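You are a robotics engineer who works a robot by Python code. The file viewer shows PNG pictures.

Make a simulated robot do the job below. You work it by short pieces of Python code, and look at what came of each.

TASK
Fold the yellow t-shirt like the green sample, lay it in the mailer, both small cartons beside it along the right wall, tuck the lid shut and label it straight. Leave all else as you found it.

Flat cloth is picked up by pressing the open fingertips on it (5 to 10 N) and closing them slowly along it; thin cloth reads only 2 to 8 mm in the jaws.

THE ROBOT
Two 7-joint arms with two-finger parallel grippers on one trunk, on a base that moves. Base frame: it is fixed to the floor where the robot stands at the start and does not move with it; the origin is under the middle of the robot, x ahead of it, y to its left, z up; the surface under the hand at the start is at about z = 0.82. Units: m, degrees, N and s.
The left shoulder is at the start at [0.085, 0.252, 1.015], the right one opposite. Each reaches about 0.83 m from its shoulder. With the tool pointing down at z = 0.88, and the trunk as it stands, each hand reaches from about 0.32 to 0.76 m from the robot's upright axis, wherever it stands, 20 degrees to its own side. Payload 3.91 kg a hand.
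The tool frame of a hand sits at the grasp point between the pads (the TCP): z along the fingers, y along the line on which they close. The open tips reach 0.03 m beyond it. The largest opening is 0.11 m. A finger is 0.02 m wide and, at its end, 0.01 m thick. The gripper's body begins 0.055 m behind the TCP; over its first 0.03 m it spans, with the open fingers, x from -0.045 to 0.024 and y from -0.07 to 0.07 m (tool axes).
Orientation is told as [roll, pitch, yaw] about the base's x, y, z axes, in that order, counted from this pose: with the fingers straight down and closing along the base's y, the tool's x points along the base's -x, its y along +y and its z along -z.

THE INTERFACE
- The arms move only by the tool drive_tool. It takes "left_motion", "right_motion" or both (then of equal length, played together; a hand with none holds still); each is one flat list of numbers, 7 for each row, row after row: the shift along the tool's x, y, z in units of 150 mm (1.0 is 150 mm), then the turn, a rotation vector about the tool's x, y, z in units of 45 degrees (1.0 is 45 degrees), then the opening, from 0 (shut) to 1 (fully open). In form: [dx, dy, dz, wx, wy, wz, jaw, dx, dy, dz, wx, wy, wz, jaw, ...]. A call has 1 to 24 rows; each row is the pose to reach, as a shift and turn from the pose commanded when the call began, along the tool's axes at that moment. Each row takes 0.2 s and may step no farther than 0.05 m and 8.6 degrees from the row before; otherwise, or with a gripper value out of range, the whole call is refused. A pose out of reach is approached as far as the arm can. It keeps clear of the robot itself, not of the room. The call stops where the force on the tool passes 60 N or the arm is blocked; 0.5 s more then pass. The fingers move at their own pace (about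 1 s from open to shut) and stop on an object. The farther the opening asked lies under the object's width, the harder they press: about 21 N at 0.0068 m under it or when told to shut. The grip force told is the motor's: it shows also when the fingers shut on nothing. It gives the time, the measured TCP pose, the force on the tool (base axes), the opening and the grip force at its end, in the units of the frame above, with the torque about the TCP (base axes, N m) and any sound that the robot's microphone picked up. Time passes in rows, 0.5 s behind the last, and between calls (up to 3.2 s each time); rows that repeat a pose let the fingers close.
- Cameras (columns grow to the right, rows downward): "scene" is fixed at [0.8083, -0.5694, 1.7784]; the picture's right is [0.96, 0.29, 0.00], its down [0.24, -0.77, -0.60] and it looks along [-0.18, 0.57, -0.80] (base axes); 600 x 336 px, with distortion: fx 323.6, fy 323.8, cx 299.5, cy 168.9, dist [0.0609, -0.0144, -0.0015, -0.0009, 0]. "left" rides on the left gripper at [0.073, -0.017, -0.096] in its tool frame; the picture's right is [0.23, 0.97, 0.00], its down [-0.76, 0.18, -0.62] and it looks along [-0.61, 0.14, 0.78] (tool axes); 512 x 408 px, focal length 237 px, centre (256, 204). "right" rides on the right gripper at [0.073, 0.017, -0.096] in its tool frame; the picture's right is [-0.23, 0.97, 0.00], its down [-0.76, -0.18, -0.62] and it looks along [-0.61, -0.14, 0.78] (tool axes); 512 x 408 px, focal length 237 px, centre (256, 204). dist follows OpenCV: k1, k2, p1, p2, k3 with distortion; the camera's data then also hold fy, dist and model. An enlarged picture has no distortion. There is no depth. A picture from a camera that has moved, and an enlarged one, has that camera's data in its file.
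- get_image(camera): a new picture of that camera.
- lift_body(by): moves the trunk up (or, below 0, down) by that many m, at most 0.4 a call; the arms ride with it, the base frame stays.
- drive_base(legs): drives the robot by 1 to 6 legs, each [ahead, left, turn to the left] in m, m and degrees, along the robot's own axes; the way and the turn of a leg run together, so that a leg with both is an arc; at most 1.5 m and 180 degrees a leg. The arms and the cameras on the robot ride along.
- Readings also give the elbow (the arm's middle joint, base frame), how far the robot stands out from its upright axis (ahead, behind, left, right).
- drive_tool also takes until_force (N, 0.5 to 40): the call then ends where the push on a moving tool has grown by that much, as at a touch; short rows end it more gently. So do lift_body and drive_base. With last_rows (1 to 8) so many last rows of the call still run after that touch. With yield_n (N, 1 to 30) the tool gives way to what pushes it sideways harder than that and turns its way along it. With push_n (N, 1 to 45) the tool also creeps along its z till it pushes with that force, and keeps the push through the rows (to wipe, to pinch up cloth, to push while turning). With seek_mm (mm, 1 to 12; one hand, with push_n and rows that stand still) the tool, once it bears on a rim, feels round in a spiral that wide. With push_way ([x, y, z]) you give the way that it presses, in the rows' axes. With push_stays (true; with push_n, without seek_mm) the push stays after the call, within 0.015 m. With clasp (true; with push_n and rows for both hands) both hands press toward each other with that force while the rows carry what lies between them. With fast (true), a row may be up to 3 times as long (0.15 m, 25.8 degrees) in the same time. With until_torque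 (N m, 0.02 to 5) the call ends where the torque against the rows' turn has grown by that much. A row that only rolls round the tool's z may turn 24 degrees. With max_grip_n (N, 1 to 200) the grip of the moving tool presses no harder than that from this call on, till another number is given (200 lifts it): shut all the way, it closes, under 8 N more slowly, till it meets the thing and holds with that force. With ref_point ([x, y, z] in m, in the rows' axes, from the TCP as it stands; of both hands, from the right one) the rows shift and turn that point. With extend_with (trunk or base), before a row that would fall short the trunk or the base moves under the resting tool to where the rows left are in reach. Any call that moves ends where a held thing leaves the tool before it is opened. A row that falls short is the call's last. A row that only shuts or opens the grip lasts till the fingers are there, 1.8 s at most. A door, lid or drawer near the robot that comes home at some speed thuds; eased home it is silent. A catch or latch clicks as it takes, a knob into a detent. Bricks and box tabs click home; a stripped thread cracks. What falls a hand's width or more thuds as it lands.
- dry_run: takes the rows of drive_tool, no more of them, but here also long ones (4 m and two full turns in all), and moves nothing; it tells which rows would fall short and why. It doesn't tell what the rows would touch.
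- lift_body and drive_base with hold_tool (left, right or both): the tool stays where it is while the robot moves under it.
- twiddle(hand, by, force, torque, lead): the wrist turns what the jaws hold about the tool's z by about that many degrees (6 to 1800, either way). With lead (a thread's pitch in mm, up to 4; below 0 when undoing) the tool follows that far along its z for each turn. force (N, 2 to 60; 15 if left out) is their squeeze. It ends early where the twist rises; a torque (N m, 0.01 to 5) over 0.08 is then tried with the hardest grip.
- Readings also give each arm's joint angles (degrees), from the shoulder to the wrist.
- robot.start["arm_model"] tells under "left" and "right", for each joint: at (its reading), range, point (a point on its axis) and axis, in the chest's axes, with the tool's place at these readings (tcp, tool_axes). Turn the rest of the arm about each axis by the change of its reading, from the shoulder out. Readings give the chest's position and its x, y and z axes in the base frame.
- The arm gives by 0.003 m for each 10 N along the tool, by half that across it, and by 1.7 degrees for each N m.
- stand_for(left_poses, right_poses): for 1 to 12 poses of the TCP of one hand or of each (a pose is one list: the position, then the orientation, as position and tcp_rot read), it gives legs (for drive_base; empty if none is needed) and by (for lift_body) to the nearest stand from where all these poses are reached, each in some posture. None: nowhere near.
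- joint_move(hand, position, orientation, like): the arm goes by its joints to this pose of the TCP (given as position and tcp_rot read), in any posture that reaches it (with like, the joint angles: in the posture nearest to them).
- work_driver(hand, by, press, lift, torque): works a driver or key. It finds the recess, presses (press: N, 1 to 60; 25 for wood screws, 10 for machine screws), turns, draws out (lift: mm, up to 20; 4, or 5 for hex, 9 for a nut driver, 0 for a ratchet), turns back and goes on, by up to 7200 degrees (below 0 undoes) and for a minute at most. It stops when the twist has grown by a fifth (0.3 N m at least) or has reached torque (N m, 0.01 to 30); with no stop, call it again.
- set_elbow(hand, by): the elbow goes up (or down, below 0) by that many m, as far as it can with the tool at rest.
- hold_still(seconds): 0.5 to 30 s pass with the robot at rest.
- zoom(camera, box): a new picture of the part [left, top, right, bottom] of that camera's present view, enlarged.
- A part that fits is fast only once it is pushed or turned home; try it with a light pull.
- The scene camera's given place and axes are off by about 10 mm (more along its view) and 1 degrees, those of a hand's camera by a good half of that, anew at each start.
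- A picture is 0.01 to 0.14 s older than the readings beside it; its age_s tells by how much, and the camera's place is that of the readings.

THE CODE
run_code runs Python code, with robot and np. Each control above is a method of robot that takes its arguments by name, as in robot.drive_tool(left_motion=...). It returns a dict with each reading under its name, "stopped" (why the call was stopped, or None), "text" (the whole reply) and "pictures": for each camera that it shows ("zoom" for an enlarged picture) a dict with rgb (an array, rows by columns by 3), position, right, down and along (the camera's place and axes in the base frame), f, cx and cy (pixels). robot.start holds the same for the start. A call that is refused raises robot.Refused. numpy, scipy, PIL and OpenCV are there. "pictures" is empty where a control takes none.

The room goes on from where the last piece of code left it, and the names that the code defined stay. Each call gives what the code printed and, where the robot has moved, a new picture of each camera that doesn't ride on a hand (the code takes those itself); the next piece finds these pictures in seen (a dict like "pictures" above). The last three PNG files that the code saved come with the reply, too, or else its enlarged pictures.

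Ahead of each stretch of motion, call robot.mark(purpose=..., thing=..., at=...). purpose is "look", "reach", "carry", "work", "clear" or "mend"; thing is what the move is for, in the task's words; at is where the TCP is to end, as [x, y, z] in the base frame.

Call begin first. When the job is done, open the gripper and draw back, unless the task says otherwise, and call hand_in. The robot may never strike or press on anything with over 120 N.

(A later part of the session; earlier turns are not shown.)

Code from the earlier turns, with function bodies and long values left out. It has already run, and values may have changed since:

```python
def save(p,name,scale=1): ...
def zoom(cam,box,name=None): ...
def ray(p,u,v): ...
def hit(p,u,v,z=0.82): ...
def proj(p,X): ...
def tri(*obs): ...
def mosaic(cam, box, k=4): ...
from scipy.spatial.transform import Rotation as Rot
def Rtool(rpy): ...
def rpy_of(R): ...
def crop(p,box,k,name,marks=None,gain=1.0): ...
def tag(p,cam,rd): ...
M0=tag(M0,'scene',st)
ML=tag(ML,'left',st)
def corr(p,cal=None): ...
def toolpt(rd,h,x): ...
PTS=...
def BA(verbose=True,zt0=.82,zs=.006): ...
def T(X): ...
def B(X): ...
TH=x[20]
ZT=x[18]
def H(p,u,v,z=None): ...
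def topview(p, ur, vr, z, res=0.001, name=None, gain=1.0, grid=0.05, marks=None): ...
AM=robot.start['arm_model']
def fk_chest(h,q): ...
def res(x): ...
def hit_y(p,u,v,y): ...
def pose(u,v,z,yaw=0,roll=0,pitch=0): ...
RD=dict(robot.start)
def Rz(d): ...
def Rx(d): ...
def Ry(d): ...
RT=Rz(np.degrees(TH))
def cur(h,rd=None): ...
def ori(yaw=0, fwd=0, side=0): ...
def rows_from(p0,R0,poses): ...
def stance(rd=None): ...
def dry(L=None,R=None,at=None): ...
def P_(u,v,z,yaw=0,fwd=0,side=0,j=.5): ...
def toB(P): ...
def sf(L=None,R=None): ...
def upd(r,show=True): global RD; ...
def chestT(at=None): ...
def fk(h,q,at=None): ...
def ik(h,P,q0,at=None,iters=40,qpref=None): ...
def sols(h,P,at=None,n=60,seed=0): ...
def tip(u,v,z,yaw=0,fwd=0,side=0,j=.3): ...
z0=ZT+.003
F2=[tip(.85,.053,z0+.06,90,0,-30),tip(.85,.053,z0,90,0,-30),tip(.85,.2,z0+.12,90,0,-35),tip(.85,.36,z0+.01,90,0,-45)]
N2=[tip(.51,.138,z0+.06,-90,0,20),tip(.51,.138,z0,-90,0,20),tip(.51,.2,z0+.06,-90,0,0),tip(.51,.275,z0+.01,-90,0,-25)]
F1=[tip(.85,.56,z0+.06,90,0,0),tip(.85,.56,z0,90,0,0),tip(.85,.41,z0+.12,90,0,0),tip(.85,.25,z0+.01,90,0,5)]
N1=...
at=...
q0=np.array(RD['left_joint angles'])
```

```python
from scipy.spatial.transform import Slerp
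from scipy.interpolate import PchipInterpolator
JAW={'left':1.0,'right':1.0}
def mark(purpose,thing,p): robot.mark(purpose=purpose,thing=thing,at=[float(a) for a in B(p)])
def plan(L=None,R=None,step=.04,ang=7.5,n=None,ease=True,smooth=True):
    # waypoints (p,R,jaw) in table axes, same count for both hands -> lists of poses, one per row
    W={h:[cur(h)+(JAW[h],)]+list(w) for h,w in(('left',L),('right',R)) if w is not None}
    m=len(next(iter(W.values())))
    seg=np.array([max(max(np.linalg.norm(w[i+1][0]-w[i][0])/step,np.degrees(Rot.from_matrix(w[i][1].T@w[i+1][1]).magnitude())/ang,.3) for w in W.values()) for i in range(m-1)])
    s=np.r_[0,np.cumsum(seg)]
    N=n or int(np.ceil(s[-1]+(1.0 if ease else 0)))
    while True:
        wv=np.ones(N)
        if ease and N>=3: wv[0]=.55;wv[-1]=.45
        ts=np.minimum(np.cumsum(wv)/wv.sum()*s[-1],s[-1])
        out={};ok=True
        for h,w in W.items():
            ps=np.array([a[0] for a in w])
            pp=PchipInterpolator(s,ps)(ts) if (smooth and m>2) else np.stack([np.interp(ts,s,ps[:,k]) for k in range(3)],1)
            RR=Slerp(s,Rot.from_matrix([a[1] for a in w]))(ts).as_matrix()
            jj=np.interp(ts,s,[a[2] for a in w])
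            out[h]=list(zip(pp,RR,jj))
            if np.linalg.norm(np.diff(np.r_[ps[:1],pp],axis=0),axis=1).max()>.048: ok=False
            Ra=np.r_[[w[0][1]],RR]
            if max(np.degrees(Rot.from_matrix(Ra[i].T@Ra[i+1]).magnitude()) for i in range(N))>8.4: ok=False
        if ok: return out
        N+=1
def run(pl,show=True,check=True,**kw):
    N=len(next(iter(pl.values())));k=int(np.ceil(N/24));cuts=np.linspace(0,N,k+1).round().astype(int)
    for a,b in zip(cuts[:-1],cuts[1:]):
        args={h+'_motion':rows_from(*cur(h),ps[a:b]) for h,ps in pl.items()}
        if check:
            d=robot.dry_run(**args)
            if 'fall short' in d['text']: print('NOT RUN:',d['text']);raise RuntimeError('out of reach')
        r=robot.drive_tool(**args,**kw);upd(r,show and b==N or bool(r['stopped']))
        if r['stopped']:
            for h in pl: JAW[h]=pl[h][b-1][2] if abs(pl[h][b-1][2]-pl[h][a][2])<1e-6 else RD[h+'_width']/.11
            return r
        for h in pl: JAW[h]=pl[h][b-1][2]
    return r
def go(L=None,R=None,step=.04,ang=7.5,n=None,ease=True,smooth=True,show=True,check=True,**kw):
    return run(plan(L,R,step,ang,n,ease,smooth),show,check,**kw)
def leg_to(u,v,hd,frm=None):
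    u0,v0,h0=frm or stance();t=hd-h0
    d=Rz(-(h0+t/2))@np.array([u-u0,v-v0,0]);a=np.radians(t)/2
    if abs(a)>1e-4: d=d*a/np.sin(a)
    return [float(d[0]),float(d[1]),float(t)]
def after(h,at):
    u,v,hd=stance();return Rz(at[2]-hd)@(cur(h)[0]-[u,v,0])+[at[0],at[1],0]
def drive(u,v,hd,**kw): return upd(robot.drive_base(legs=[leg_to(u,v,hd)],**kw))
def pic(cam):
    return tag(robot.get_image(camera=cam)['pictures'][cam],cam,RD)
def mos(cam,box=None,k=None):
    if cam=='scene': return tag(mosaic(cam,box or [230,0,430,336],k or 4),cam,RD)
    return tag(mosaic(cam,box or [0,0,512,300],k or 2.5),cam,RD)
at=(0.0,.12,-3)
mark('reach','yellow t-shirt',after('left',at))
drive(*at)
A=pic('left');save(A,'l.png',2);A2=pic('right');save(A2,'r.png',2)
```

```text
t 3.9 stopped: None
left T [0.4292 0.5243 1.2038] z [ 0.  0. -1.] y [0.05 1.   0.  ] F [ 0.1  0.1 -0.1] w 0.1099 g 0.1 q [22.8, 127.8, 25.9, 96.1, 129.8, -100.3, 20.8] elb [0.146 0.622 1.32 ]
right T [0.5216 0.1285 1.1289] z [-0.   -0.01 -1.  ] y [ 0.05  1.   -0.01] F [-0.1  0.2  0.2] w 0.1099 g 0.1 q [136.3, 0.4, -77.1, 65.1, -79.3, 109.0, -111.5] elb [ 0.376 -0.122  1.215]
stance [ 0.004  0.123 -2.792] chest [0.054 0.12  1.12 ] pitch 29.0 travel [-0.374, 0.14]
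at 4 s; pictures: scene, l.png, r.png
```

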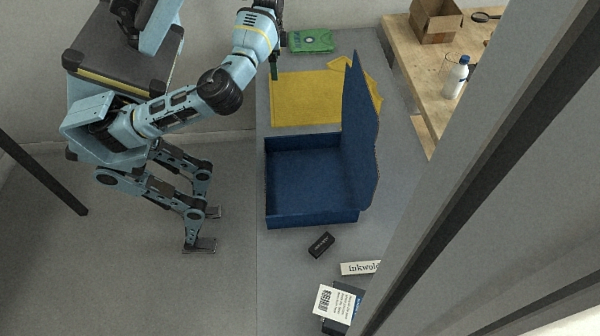

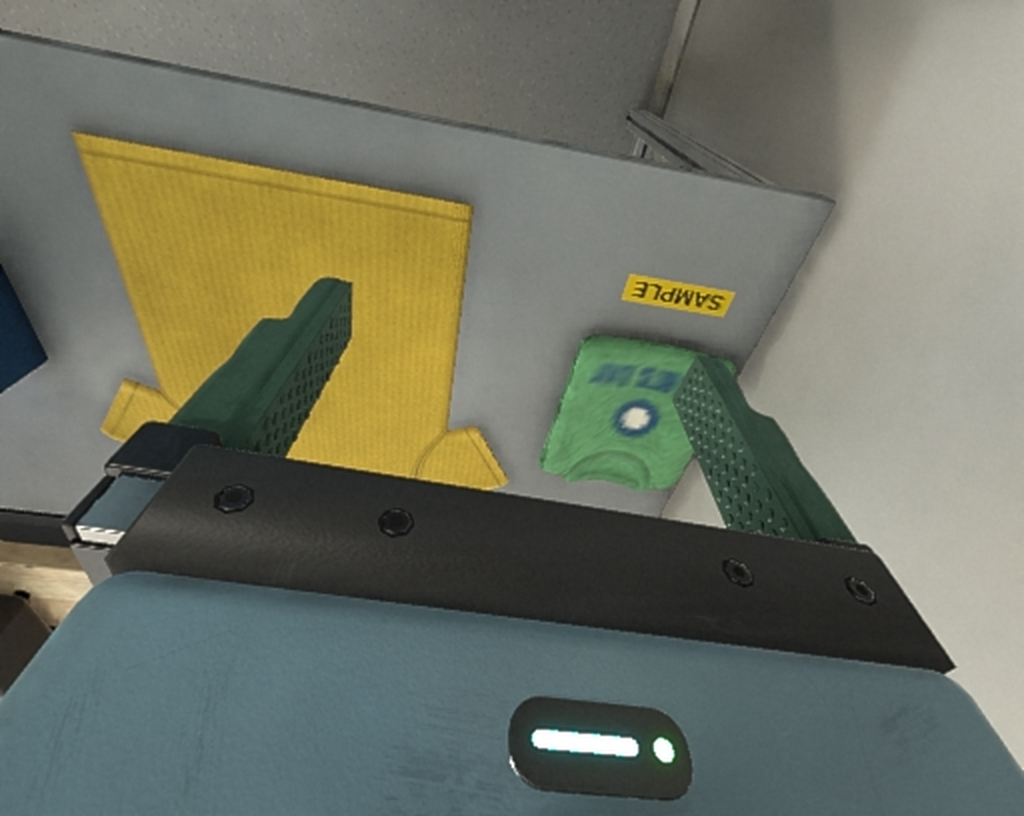

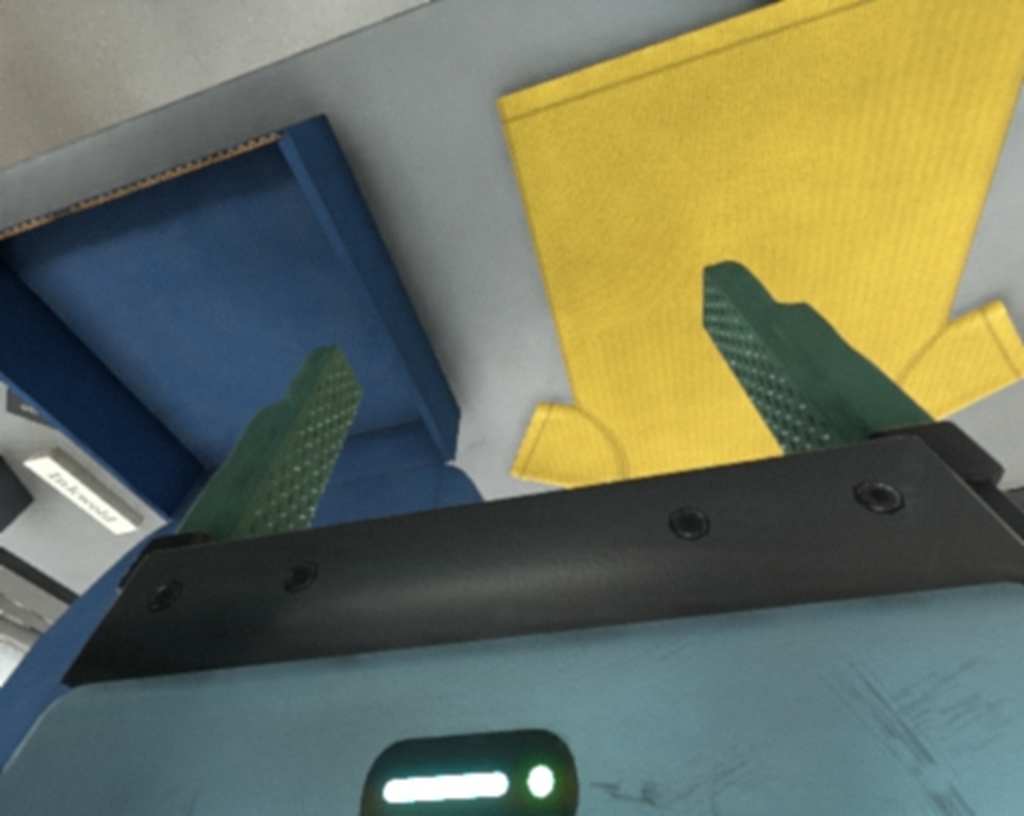

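```python
ML2=mos('left');MR2=mos('right')
save(ML2,'l.png');save(MR2,'r.png')
topview(ML2,(.38,1.0),(0,.95),ZT+.012,.001,'a.png',1.0);
print('wall',H(ML2,836,107,0),H(ML2,870,5,0))
```

```text
wall [0.3791 0.8653 0.    ] [0.2348 0.8683 0.    ]
at 4 s; pictures: l.png, r.png, a.png
```

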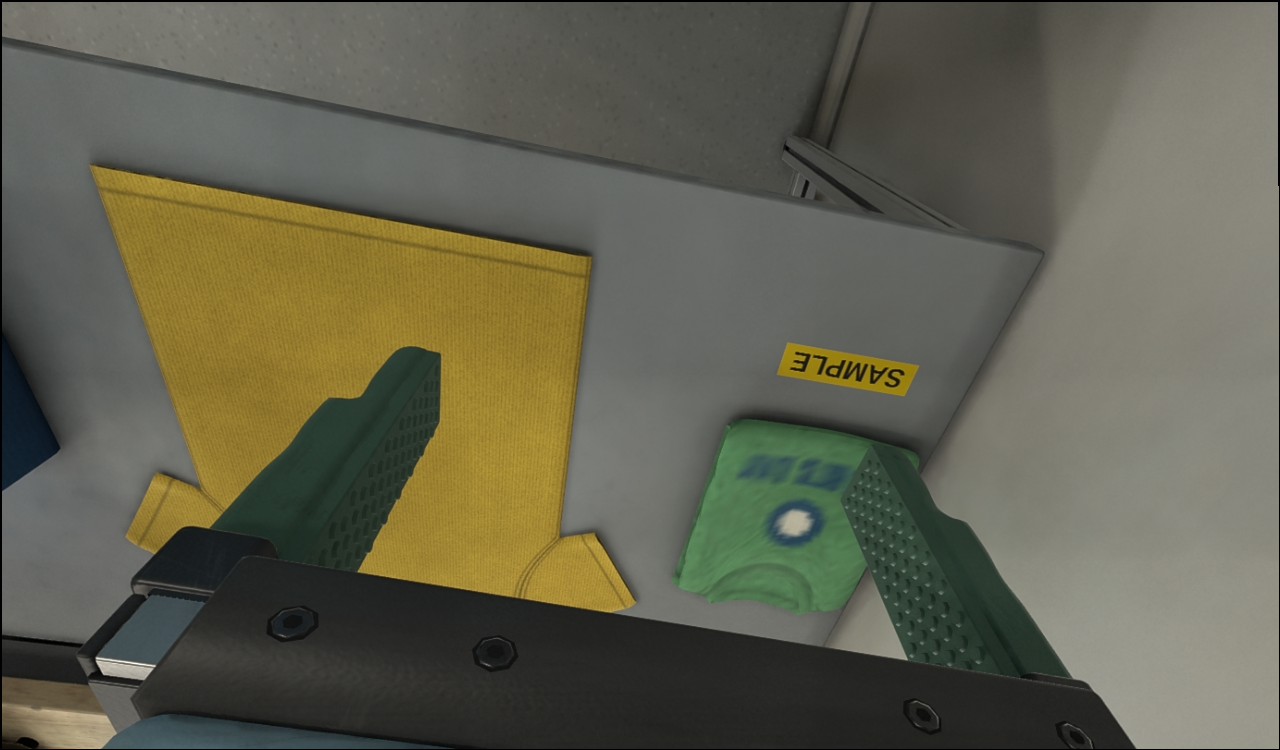

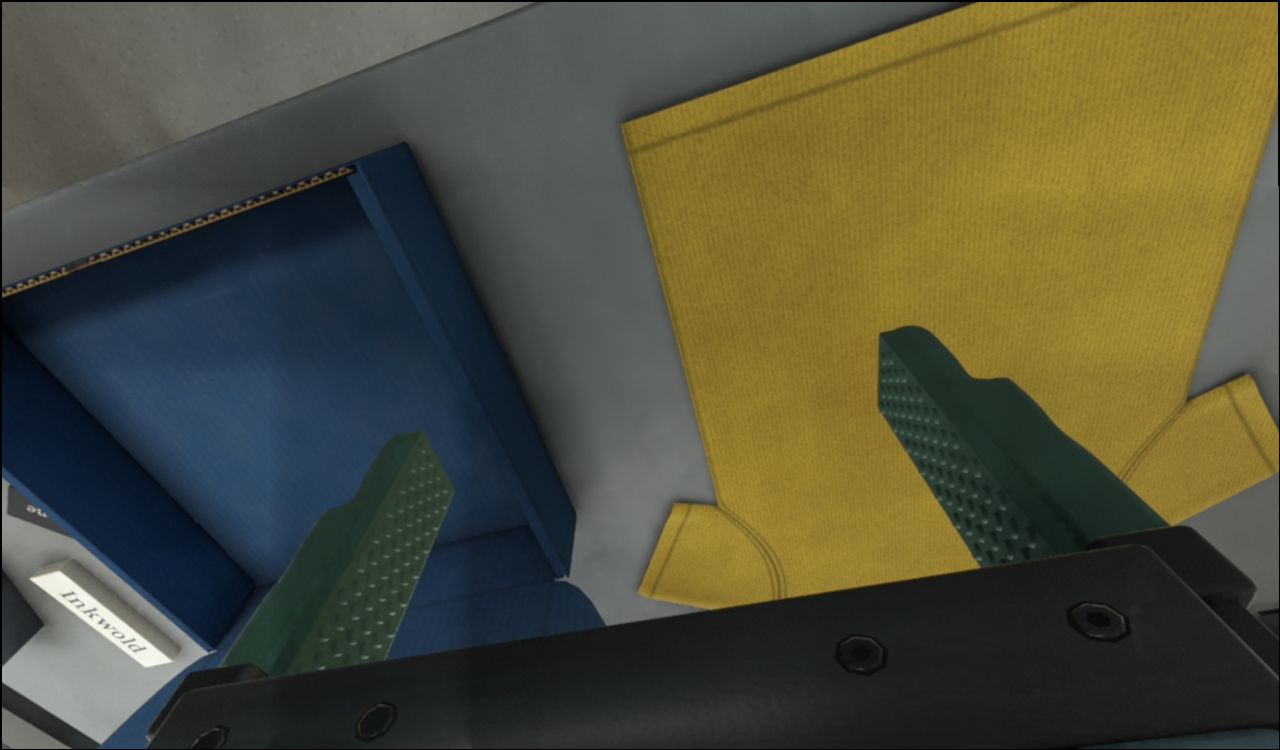

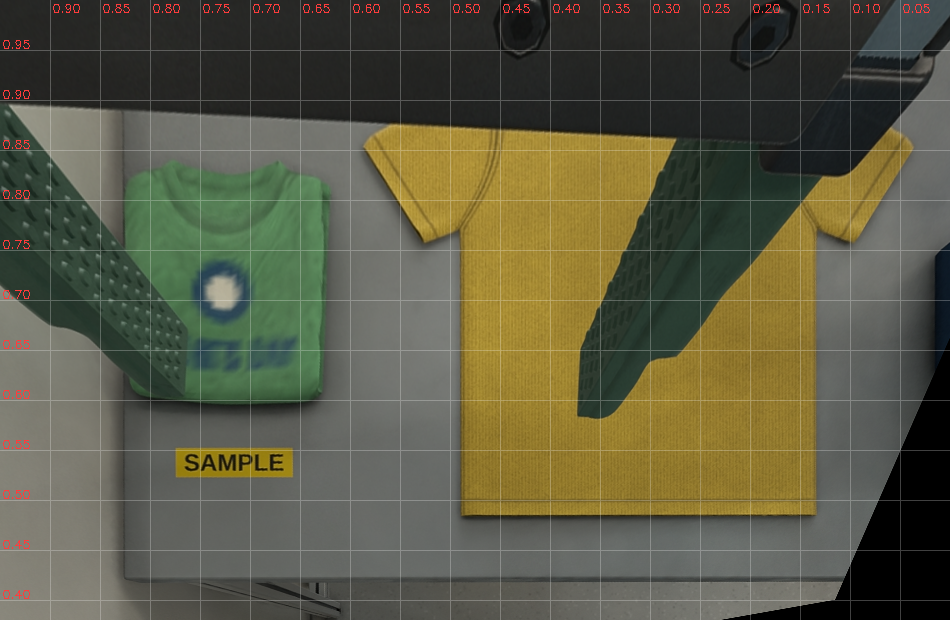

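```python
PTS['hemL'][0].append((ML2,592,257))
PTS['slLa'][0].extend([(ML2,595,532),(MR2,1250,373)])
PTS['slLb'][0].append((ML2,636,603))
PTS['apL'][0].extend([(ML2,561,537),(MR2,1187,400)])
PTS['slRa'][0].extend([(ML2,158,471),(MR2,675,501)])
PTS['hemR']=([(ML,439,155),(ML2,90,164),(MR2,621,123)],'t',.003)
PTS['slRb']=([(ML2,126,537),(MR2,638,592)],'t',.003)
PTS['bFLb']=([(ML,211,142),(MR2,407,141)],'t',0)
PTS['bBLb']=([(ML,416,538),(ML2,60,448),(MR2,576,513)],'t',0)
PTS['bBLt'][0].append((MR2,569,575))
PTS['bBLi'][0].append((MR2,527,523))
PTS['bBRi']=([(ML,72,577),(MR2,255,586)],'t',.003)
PTS['wFL']=([(M0,439,1051),(MR2,68,560)],None,0) if False else PTS['bBRi']
del PTS['wFL']
TH_=TH
x,P=BA();ZT=x[18];ZB=x[19];print(np.degrees(x[20]-TH))
for n in P: print(n,T(P[n]))
z0=ZT+.003
AT=(.24,.29,-3)
def before(P,at):
    u,v,hd=stance();D=Rz(hd-at[2]);return (D@(P[0]-[at[0],at[1],0])+[u,v,0],D@P[1],P[2])
PL=before(tip(.83,.55,z0+.15,90,0,0),AT)
q0=np.array(RD['left_joint angles']);qp=[135,45,-120,80,95,-85,130]
q1,e,pts=ik('left',PL,qp,qpref=qp);print(PL[0],q1.round(0),e,pts[3])
for s in(.25,.5,.75):
    p,R,pts,_=fk('left',q0+(q1-q0)*s);print('    ',p.round(2),R[:,2].round(2),pts[3].round(2))
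PR=before(tip(.58,.40,z0+.11,-90,0,20),AT);print(PR[0],dry(None,[PR])['text'])
```

```text
cost 26.512510861715782 zt,zb [0.8194 0.8954] edge 22.109583632046604 0.4234748813354131
scene [-0.0003 -0.0025 -0.0032] [ 0.5736 -0.6723  0.2963]
left [-0.0028  0.0012 -0.0073] [ 0.7653 -0.7534 -0.1825]
right [-0.0025  0.0008  0.0001] [-0.2591  0.2781  0.2821]
[-0.  -0.4 -0.3  0.8 -1.   0.4 -0.7  0.3 -1.8  1.7 -1.6 -0.4 -0.6  0.2  0.  -0.6  0.6  0.6 -0.1 -0.1 -0.4 -0.1 -0.4 -0.3 -0.3  0.1  0.5 -0.3 -0.1
  0.   0.6 -0.2 -0.8  0.5 -0.1  0.4 -0.  -0.4 -0.3 -0.1 -0.   0.3  0.   0.2  0.2  0.1 -0.  -0.2  0.1 -0.1  0.  -0.2  0.   0.3  0.   0.1 -0.2 -0.3
  0.4 -0.1 -1.   0.   0.2  0.4 -0.4 -0.5 -0.5  0.3 -0.2 -0.2  0.3 -0.4  0.7 -0.4 -0.2  0.8 -0.3  1.3 14.6 -2.8  0.5  0.2 -0.2 -0.3  0.  -0.1 -0.2
  0.2  0.3 -0.1  0.1  0.6  0.5  0.6 -0.5 -0.5 -0.1  0.1  0.2 -0.2 -0.2  0.   0.1  0.1 -0.1  0.1  0.1 -0.1 -0.1  0.   0.5 -0.2 -0.5  0.1  0.1 -0.
 -0.9  0.2  0.2 -0.2  0.4  0.1 -0.3  0.2  0.3 -0.1 -0.   0.1 -0.4 -0.   0.2  0.2  0.2 -0.3]
0.017418927709646422
hemL [0.4863 0.4875 0.8223]
slLa [0.7634 0.5265 0.8225]
slLb [0.8631 0.5882 0.8225]
apL [0.7776 0.4893 0.822 ]
slRa [0.7642 0.0884 0.822 ]
bBLi [ 0.7508 -0.0115  0.8229]
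bFRt [ 0.4592 -0.3379  0.8952]
bFRb [ 0.4601 -0.3383  0.8195]
bBLt [0.7538 0.0016 0.8955]
hemR [0.4871 0.1261 0.8224]
slRb [0.8623 0.0273 0.8224]
bFLb [0.461  0.0018 0.8195]
bBLb [0.7544 0.0012 0.8195]
bBRi [ 0.7506 -0.3272  0.8224]
[0.5935 0.3855 1.0024] [ 141.   43. -110.   84.  107.  -87.  131.] 6.099281204523611e-08 [0.3411 0.5633 1.1996]
     [0.41 0.64 1.11] [ 0.1  -0.31 -0.95] [0.09 0.69 1.2 ]
     [0.46 0.6  0.99] [ 0.04 -0.52 -0.85] [0.15 0.7  1.1 ]
     [0.54 0.46 0.96] [-0.1  -0.44 -0.89] [0.27 0.65 1.09]
[0.3441 0.2244 0.9606] every row is in reach
at 4 s; pictures: scene
```

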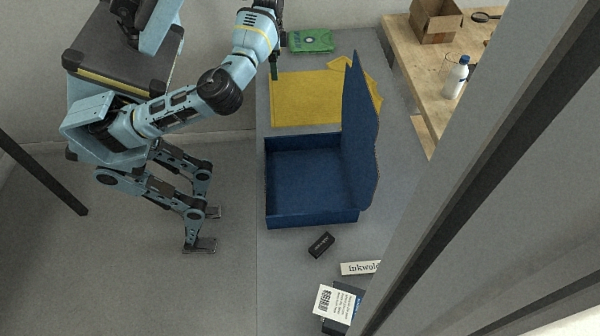

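```python
PTS['bBLi'][0].pop()
x,P=BA(False);ZT=x[18];ZB=x[19];z0=ZT+.003
def jmove(h,P,like):
    b=toB(P);return upd(robot.joint_move(hand=h,position=b[:3],orientation=b[3:],like=[float(a) for a in like]))
mark('reach','yellow t-shirt, left sleeve',PL[0])
jmove('left',PL,q1)
e=T(RD['left_elbow']);u,v,hd=stance();ev=(Rz(AT[2]-hd)@(e-[u,v,0])+[AT[0],AT[1],0]);print('elbow after drive',ev)
if ev[1]<.76:
    mark('reach','yellow t-shirt, left sleeve',after('left',AT))
    drive(*AT)
    save(pic('left'),'l.png',2)
```

```text
t 9.6 stopped: None
left T [0.5936 0.3861 1.0023] z [-0. -0. -1.] y [-1.   -0.01  0.  ] F [ 0.2  0.1 -0.1] w 0.1099 g 0.2 q [137.6, 43.7, -104.5, 83.6, 103.6, -90.0, 131.4] elb [0.343 0.567 1.185]
right T [0.5216 0.1282 1.129 ] z [-0.   -0.01 -1.  ] y [ 0.05  1.   -0.01] F [-0.1  0.1  0.3] w 0.1099 g 0.1 q [136.1, 0.3, -76.6, 65.1, -79.6, 109.3, -111.5] elb [ 0.376 -0.121  1.214]
stance [ 0.004  0.124 -2.792] chest [0.054 0.119 1.119] pitch 29.1 travel [-0.374, 0.14]
elbow after drive [0.5804 0.7317 1.185 ]
t 12.2 stopped: None
left T [0.8251 0.5546 1.0017] z [-0. -0. -1.] y [-1.   -0.01  0.  ] F [ 0.   0.  -0.2] w 0.1099 g 0.1 q [137.6, 43.7, -104.5, 83.8, 103.4, -90.0, 131.5] elb [0.575 0.735 1.185]
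right T [0.7536 0.2972 1.1287] z [-0.   -0.01 -1.  ] y [ 0.05  1.   -0.01] F [0.  0.1 0.2] w 0.1099 g 0.2 q [136.1, 0.4, -76.6, 65.1, -79.6, 109.3, -111.5] elb [0.607 0.047 1.214]
stance [ 0.233  0.292 -2.992] chest [0.286 0.288 1.119] pitch 29.1 travel [-0.374, 0.14]
at 12 s; pictures: scene, l.png
```

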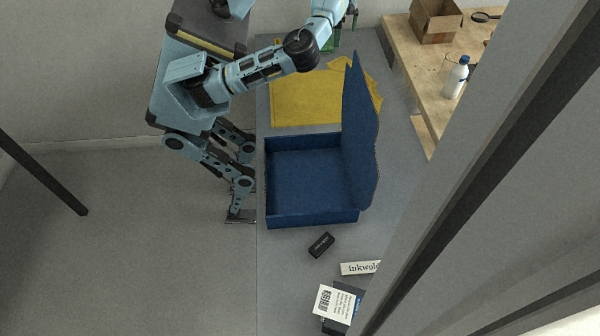

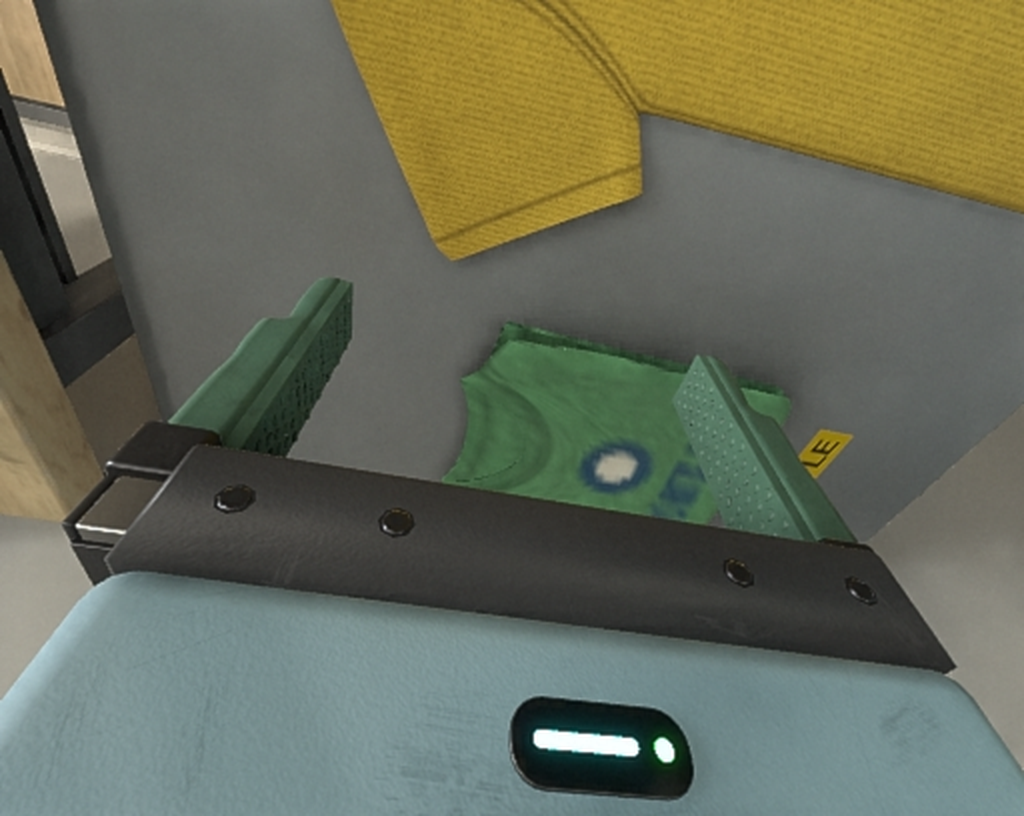

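```python
A=pic('left');print(H(A,452/2,260/2,z0),H(A,641/2,195/2,z0),H(A,641/2,112/2,z0))
J4=.04/.11
for lean in(0,5,10,15):
    N=[tip(.64,.38,z0+.16,-50,0,lean*.6,.6),tip(.54,.455,z0+.055,-90,0,lean,J4),tip(.517,.474,z0+.012,-90,0,lean,J4),tip(.517,.474,z0-.005,-90,0,lean,J4),tip(.535,.465,z0+.035,-90,0,lean+8),tip(.535,.41,z0+.06,-90,0,30),tip(.535,.35,z0+.012,-90,0,50)]
    F=[tip(.835,.555,z0+.11,90,0,0,.6),tip(.848,.552,z0+.04,90,0,0,J4),tip(.848,.552,z0+.012,90,0,0,J4),tip(.848,.552,z0-.005,90,0,0,J4),tip(.848,.53,z0+.07,90),tip(.848,.41,z0+.125,90),tip(.848,.27,z0+.015,90,0,5)]
    print(lean,dry(F,N)['text'])
```

```text
[0.8613 0.5915 0.8212] [0.7641 0.5305 0.8212] [0.7795 0.4935 0.8212]
0 right hand would fall short: row 2, 3, 4, 5 (row 2: the arm would meet the robot's body; short by 0.022 m and 5.0 degrees; another posture of the arm reaches the last pose; with extend_with the robot looks for a place from which the rows are in reach)
5 right hand would fall short: row 3, 4 (row 3: the arm would meet the robot's body; short by 0.017 m and 0.0 degrees; another posture of the arm reaches the last pose; with extend_with the robot looks for a place from which the rows are in reach)
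10 every row is in reach
15 every row is in reach
at 12 s; pictures: scene
```

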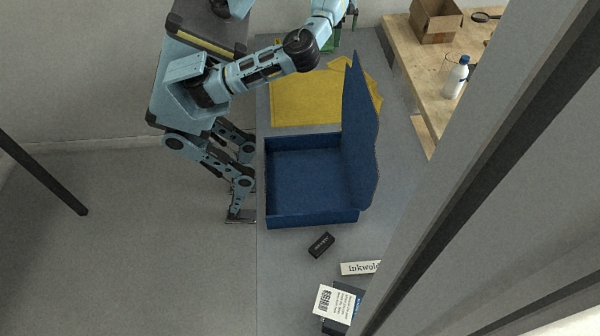

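```python
lean=12
N=[tip(.64,.38,z0+.16,-50,0,lean*.6,.6),tip(.54,.455,z0+.055,-90,0,lean,J4),tip(.517,.475,z0+.012,-90,0,lean,J4)]
F=[tip(.835,.555,z0+.11,90,0,0,.6),tip(.847,.554,z0+.04,90,0,0,J4),tip(.847,.554,z0+.012,90,0,0,J4)]
mark('reach','yellow t-shirt, left sleeve and hem corner',F[-1][0])
go(F,N)
A=pic('left');A2=pic('right')
def tips(h,p):
    w=RD[h+'_width']/2;out=[]
    for sy in(-1,1):
        for sx in(-1,1):
            X=toolpt(RD,h,[sx*.008,sy*w,.03]);out.append(proj(corr(p),X))
    return out
def drop(h,p,z=None):
    w=RD[h+'_width']/2;out=[];R=Rtool(RD[h+'_tcp_rot'])
    for sy in(-1,1):
        for sx in(-1,1):
            X=toolpt(RD,h,[sx*.008,sy*w,.03]);X=X+R[:,2]*((z or z0)-X[2])/R[2,2];out.append(proj(corr(p),X))
    return out
crop(A,[100,40,420,280],3,'l.png',drop('left',A));crop(A2,[100,40,420,280],3,'r.png',drop('right',A2))
```

```text
t 16.0 stopped: None
left T [0.8469 0.5544 0.8635] z [-0.  0. -1.] y [-1. -0. -0.] F [0.1 0.1 0.1] w 0.04 g 0.2 q [123.9, 40.6, -107.8, 78.3, 96.6, -76.4, 129.2] elb [0.595 0.72  1.123]
right T [0.5167 0.4688 0.8626] z [ 0.    0.21 -0.98] y [1. 0. 0.] F [0.  0.  0.2] w 0.04 g 0.0 q [113.3, -15.1, -96.8, 99.9, -101.3, 74.9, 23.5] elb [0.608 0.135 1.074]
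stance [ 0.233  0.292 -2.992] chest [0.286 0.288 1.119] pitch 29.1 travel [-0.374, 0.14]
   left joints allow a turn about the tool's z of : [300.0, -40.0]
   right joints allow a turn about the tool's z of : [160.0, -60.0]
at 16 s; pictures: scene, l.png, r.png
```

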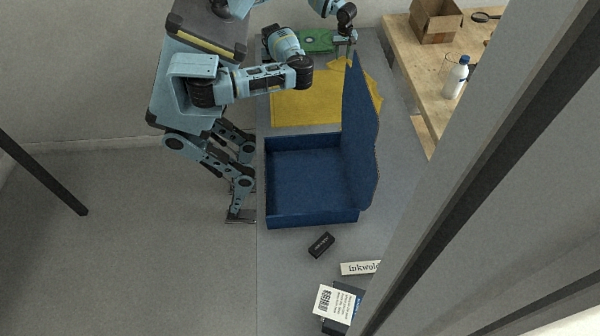

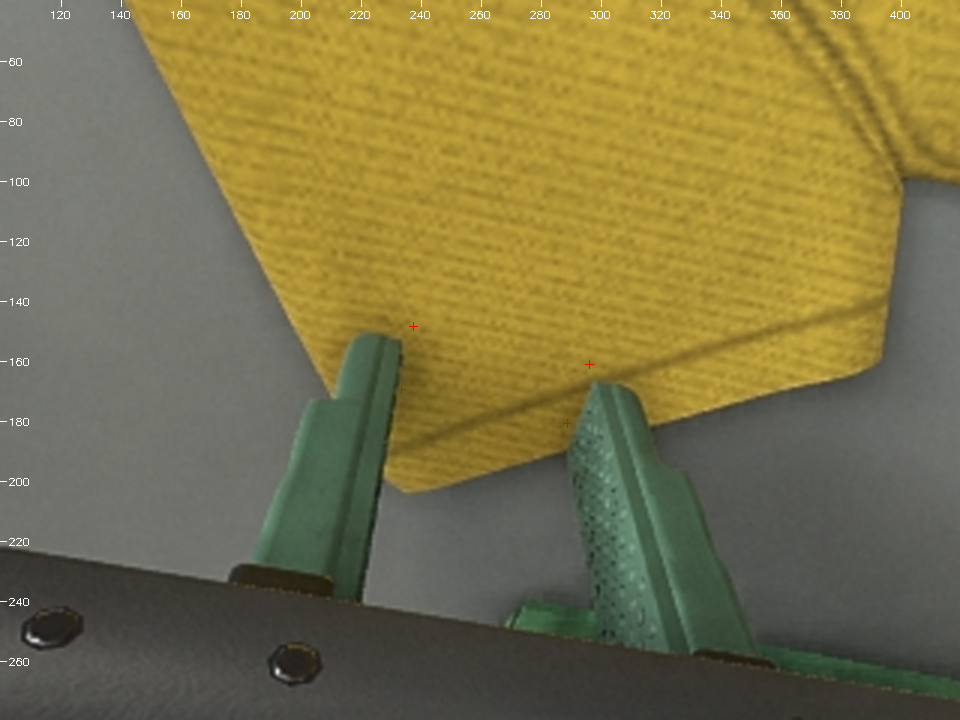

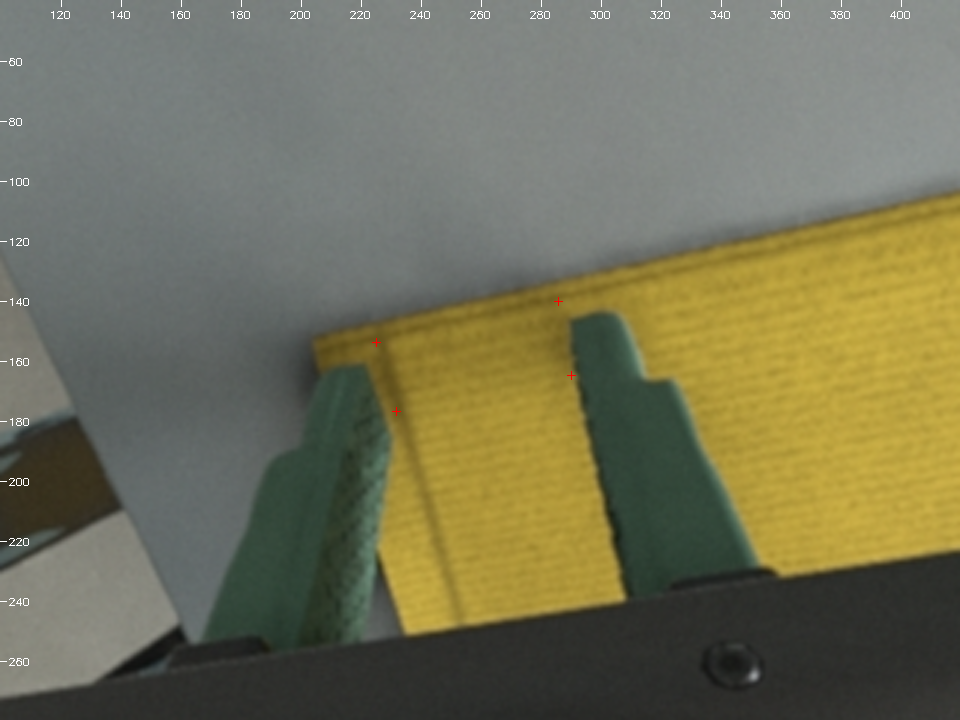

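```python
def pinch(shifts,push=7,wait=8,nclose=9,hold=2,**kw):
    pl={}
    for h,s in shifts.items():
        p,R=cur(h);j=JAW[h];s=np.array(s,float)
        pl[h]=[(p,R,j)]*wait+[(p+s*(i+1)/nclose,R,j*(1-(i+1)/nclose)) for i in range(nclose)]+[(p+s,R,0.)]*hold
    return run(pl,push_n=push,**kw)
mark('work','yellow t-shirt, pinch left side',cur('left')[0]-[0,0,.013])
r=pinch({'left':[-.008,0,0],'right':[.017,0,0]});print(r['text'])
def both(box=[100,40,420,280],k=3):
    a=pic('left');b=pic('right');crop(a,box,k,'l.png');crop(b,box,k,'r.png');return a,b
def zz(cam,box,name):
    z=robot.zoom(camera=cam,box=box)['pictures']['zoom'];save(z,name,2);return tag(z,cam,RD)
zz('left',[150,70,390,260],'l.png');zz('right',[150,70,390,260],'r.png');
```

```text
t 20.0 stopped: None
left T [0.8399 0.5532 0.8508] z [ 0. -0. -1.] y [-1.  0. -0.] F [ 0.9 -0.4  6.5] w 0.0038 g 20.8 q [122.5, 41.3, -107.7, 79.9, 95.3, -75.1, 130.3] elb [0.594 0.724 1.116]
right T [0.5324 0.4721 0.8512] z [-0.01  0.21 -0.98] y [ 1.    0.   -0.01] F [-1.4 -0.5  7. ] w 0.0041 g 21.2 q [112.1, -14.9, -97.6, 96.5, -101.2, 73.6, 19.9] elb [0.607 0.134 1.067]
stance [ 0.233  0.292 -2.992] chest [0.285 0.288 1.119] pitch 29.0 travel [-0.374, 0.14]
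   left_mean force : [1.17, 0.19, 6.73]
   right_mean force : [-1.12, -0.78, 7.01]
   left joints allow a turn about the tool's z of : [300.0, -40.0]
   right joints allow a turn about the tool's z of : [160.0, -90.0]
time_s: 20.0
left_position: [0.5702, 0.8285, 0.8508]
left_tcp_rot: [-0.1, 0.0, 112.0]
left_contact_force: [1.0, 0.0, 6.5]
left_mean force: [1.17, 0.19, 6.73]
left_ft_torque: [0.0, 0.01, 0.0]
left_width: 0.0038
left_grasp_force: 20.8
left_joint angles: [122.5, 41.3, -107.7, 79.9, 95.3, -75.1, 130.3]
left_elbow: [0.2781, 0.894, 1.1161]
right_position: [0.3157, 0.6377, 0.8512]
right_tcp_rot: [-0.3, 12.1, -67.8]
right_contact_force: [-1.1, -1.0, 7.0]
right_mean force: [-1.12, -0.78, 7.01]
right_ft_torque: [-0.03, 0.05, -0.03]
right_width: 0.0041
right_grasp_force: 21.2
right_joint angles: [112.1, -14.9, -97.6, 96.5, -101.2, 73.6, 19.9]
right_elbow: [0.5119, 0.3529, 1.067]
left joints allow a turn about the tool's z of: [300.0, -40.0]
right joints allow a turn about the tool's z of: [160.0, -90.0]
trunk travel left (down, up): [-0.374, 0.14]
robot x, y, heading: [0.1065, 0.3584, 19.1]
stands out: [0.65, 0.3, 0.52, 0.32]
chest position: [0.1556, 0.3736, 1.1189]
chest axes: [[0.8251, 0.289, -0.4855], [-0.3304, 0.9438, 0.0004], [0.4583, 0.16, 0.8743]]
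at 20 s; pictures: scene, l.png, r.png
```

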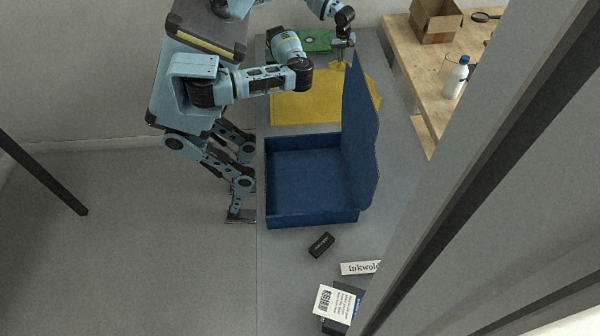

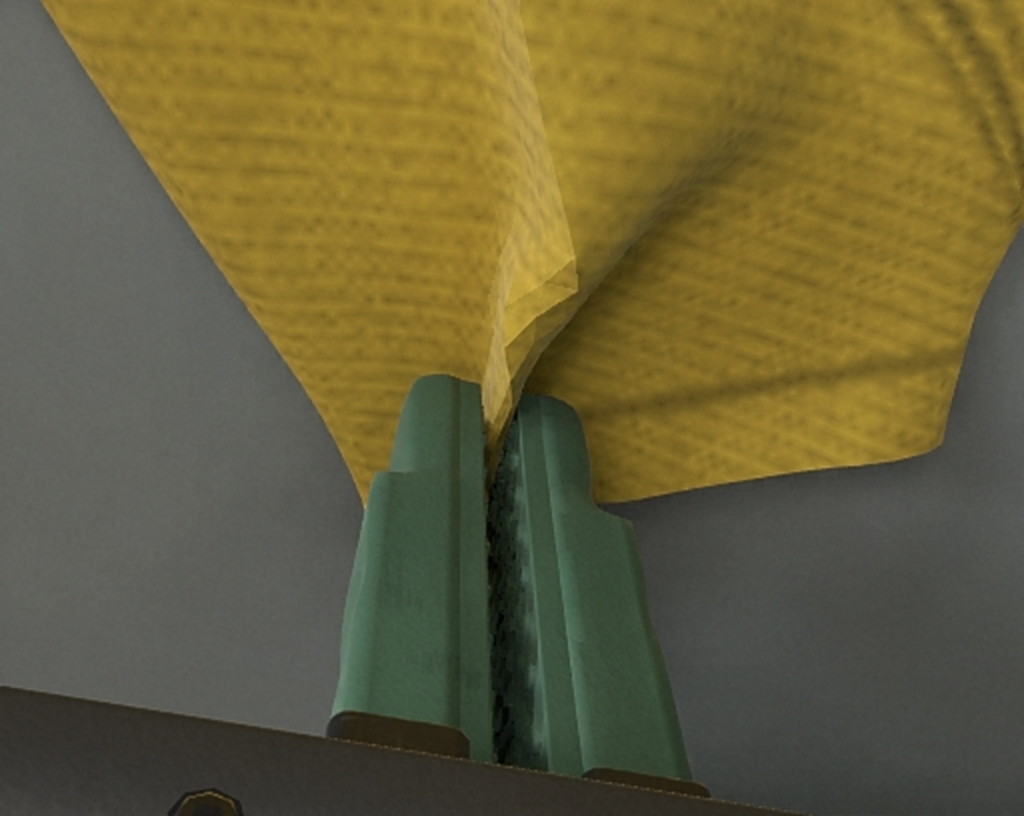

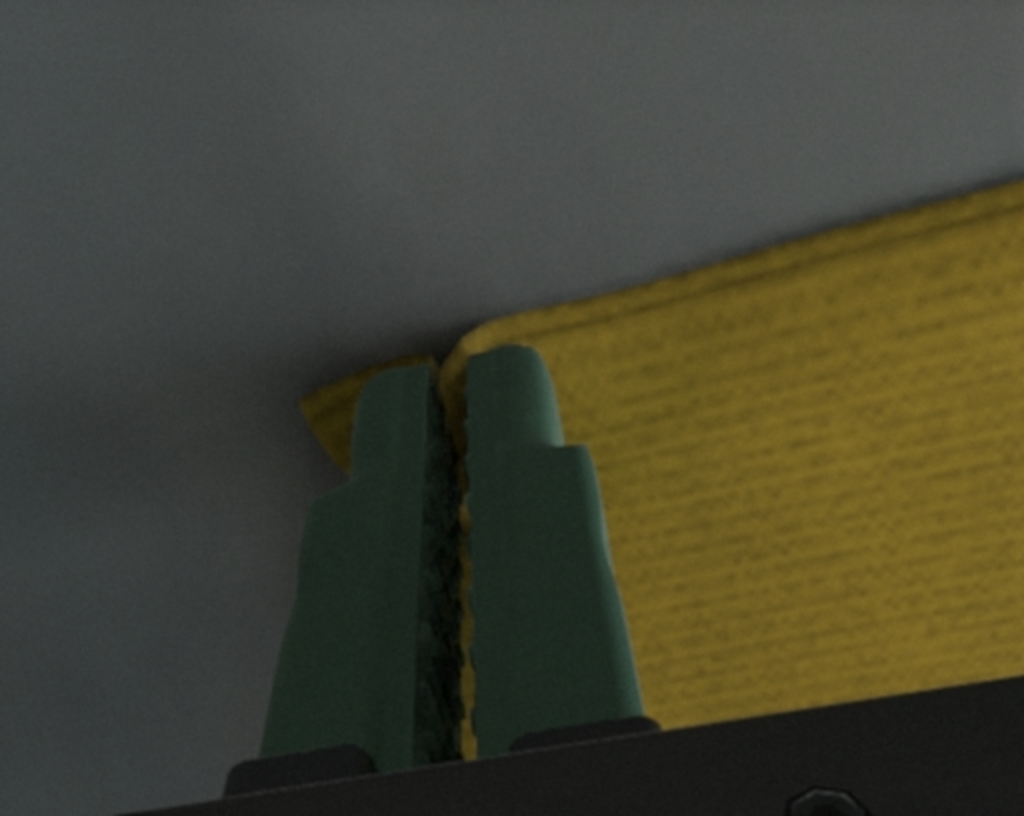

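```python
def tipof(h):
    p,R=cur(h);return p+.03*R[:,2]
VC=.3068;VF=VC+.099
fl=tipof('left');nr=tipof('right');print(fl,nr)
def arc(p0,vf,vend,hgt,zend,ths,yaw,s0,s1,j=0.,du=0.):
    out=[];c=(p0[1]+vend)/2;r=(p0[1]-vend)/2
    for th in ths:
        a=np.radians(th);f=th/180
        out.append(tip(p0[0]+du*f,c+r*np.cos(a),z0+hgt*np.sin(a)**.9+(zend-z0)*f,yaw,0,s0+(s1-s0)*f,j))
    return out
ths=[15,35,60,90,120,145,160]
F=arc(fl,VF,.272,.105,z0+.014,ths,90,0,8);N=arc(nr,VF,.348,.05,z0+.014,ths,-90,12,50)
mark('work','yellow t-shirt, fold left side',F[-1][0])
go(F,N,step=.028,ang=5)
S=mos('scene',[250,20,400,140],4);save(S,'s.png',1.6)
save(pic('left'),'l.png',2);save(pic('right'),'r.png',2)
```

```text
[0.84   0.5532 0.8208] [0.5322 0.4784 0.8219]
t 23.3 stopped: None
left T [0.8399 0.2775 0.8991] z [-0.    0.12 -0.99] y [-1. -0.  0.] F [-0.   0.2  0.2] w 0.0038 g 20.8 q [124.0, -0.7, -105.2, 54.0, 99.4, -86.6, 146.4] elb [0.645 0.489 1.131]
right T [0.5327 0.33   0.871 ] z [ 0.01  0.72 -0.7 ] y [ 1. -0.  0.] F [ 0.1 -0.3  0.1] w 0.0038 g 20.6 q [100.2, 28.7, -95.3, 133.8, -124.9, 46.9, 17.9] elb [ 0.573 -0.113  1.008]
stance [ 0.233  0.292 -2.992] chest [0.286 0.288 1.12 ] pitch 29.0 travel [-0.374, 0.14]
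   left joints allow a turn about the tool's z of : [310.0, -20.0]
   right joints allow a turn about the tool's z of : [210.0, -250.0]
at 24 s; pictures: scene, s.png, l.png, r.png
```

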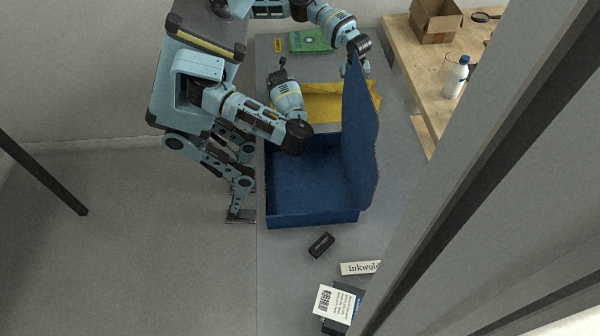

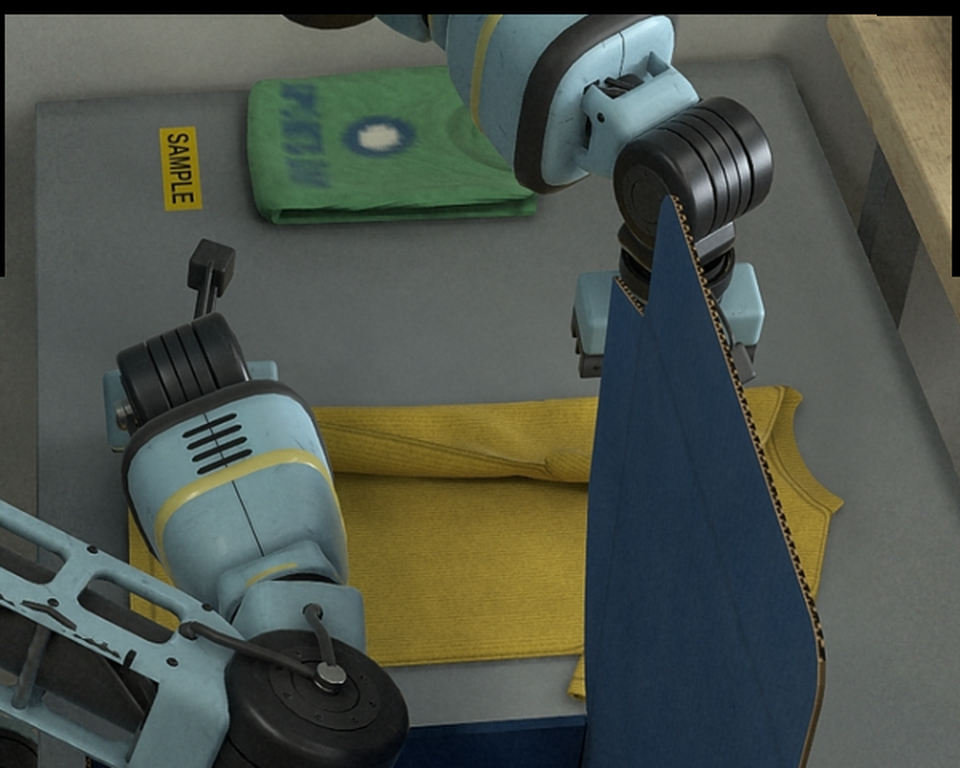

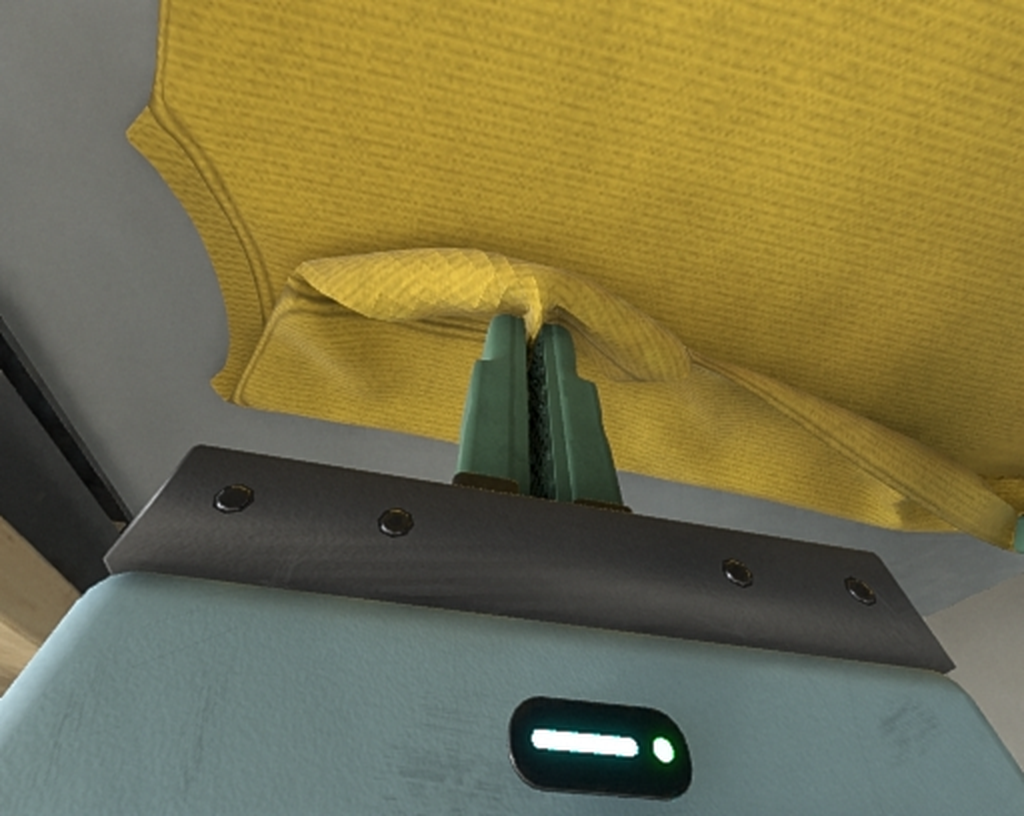

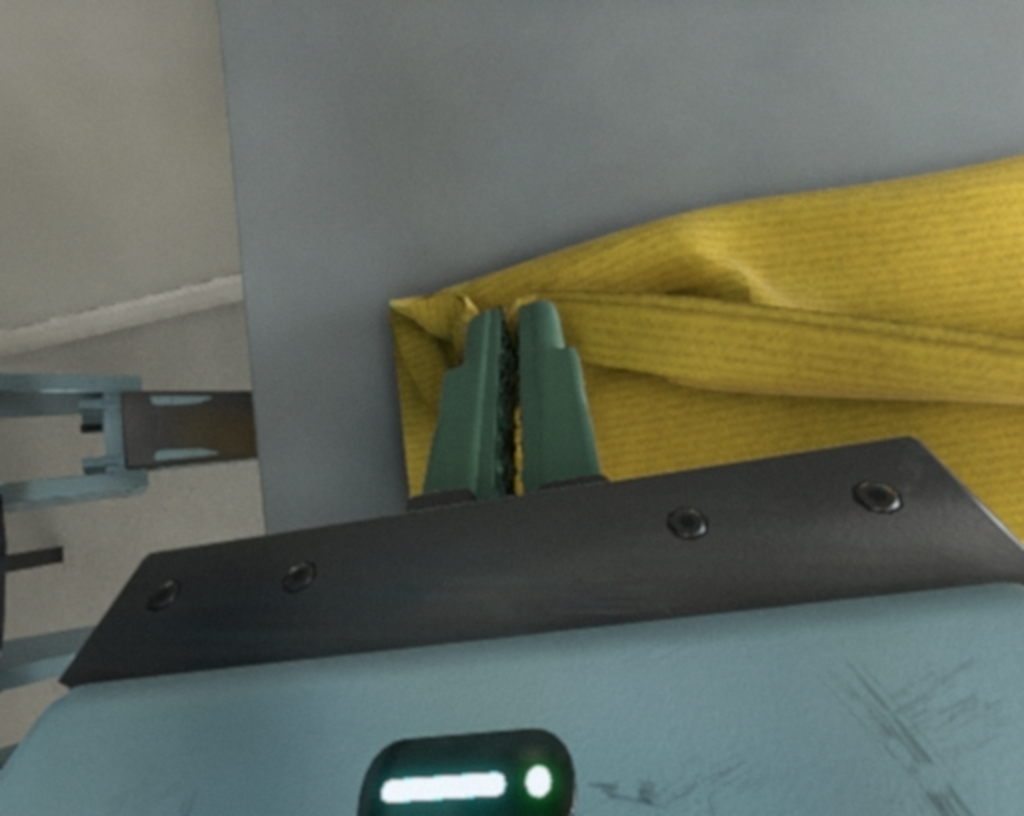

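```python
a=mos('left');b=mos('right')
topview(S,(.44,1.02),(.05,.6),z0+.004,.0006,'s.png',1.2);
topview(a,(.44,1.02),(.05,.6),z0+.004,.0006,'l.png',1.1);
topview(b,(.44,1.02),(.05,.6),z0+.004,.0006,'r.png',1.1);
print(tipof('left'),tipof('right'))
```

```text
[0.8398 0.2811 0.8693] [0.5329 0.3515 0.8501]
at 24 s; pictures: s.png, l.png, r.png
```

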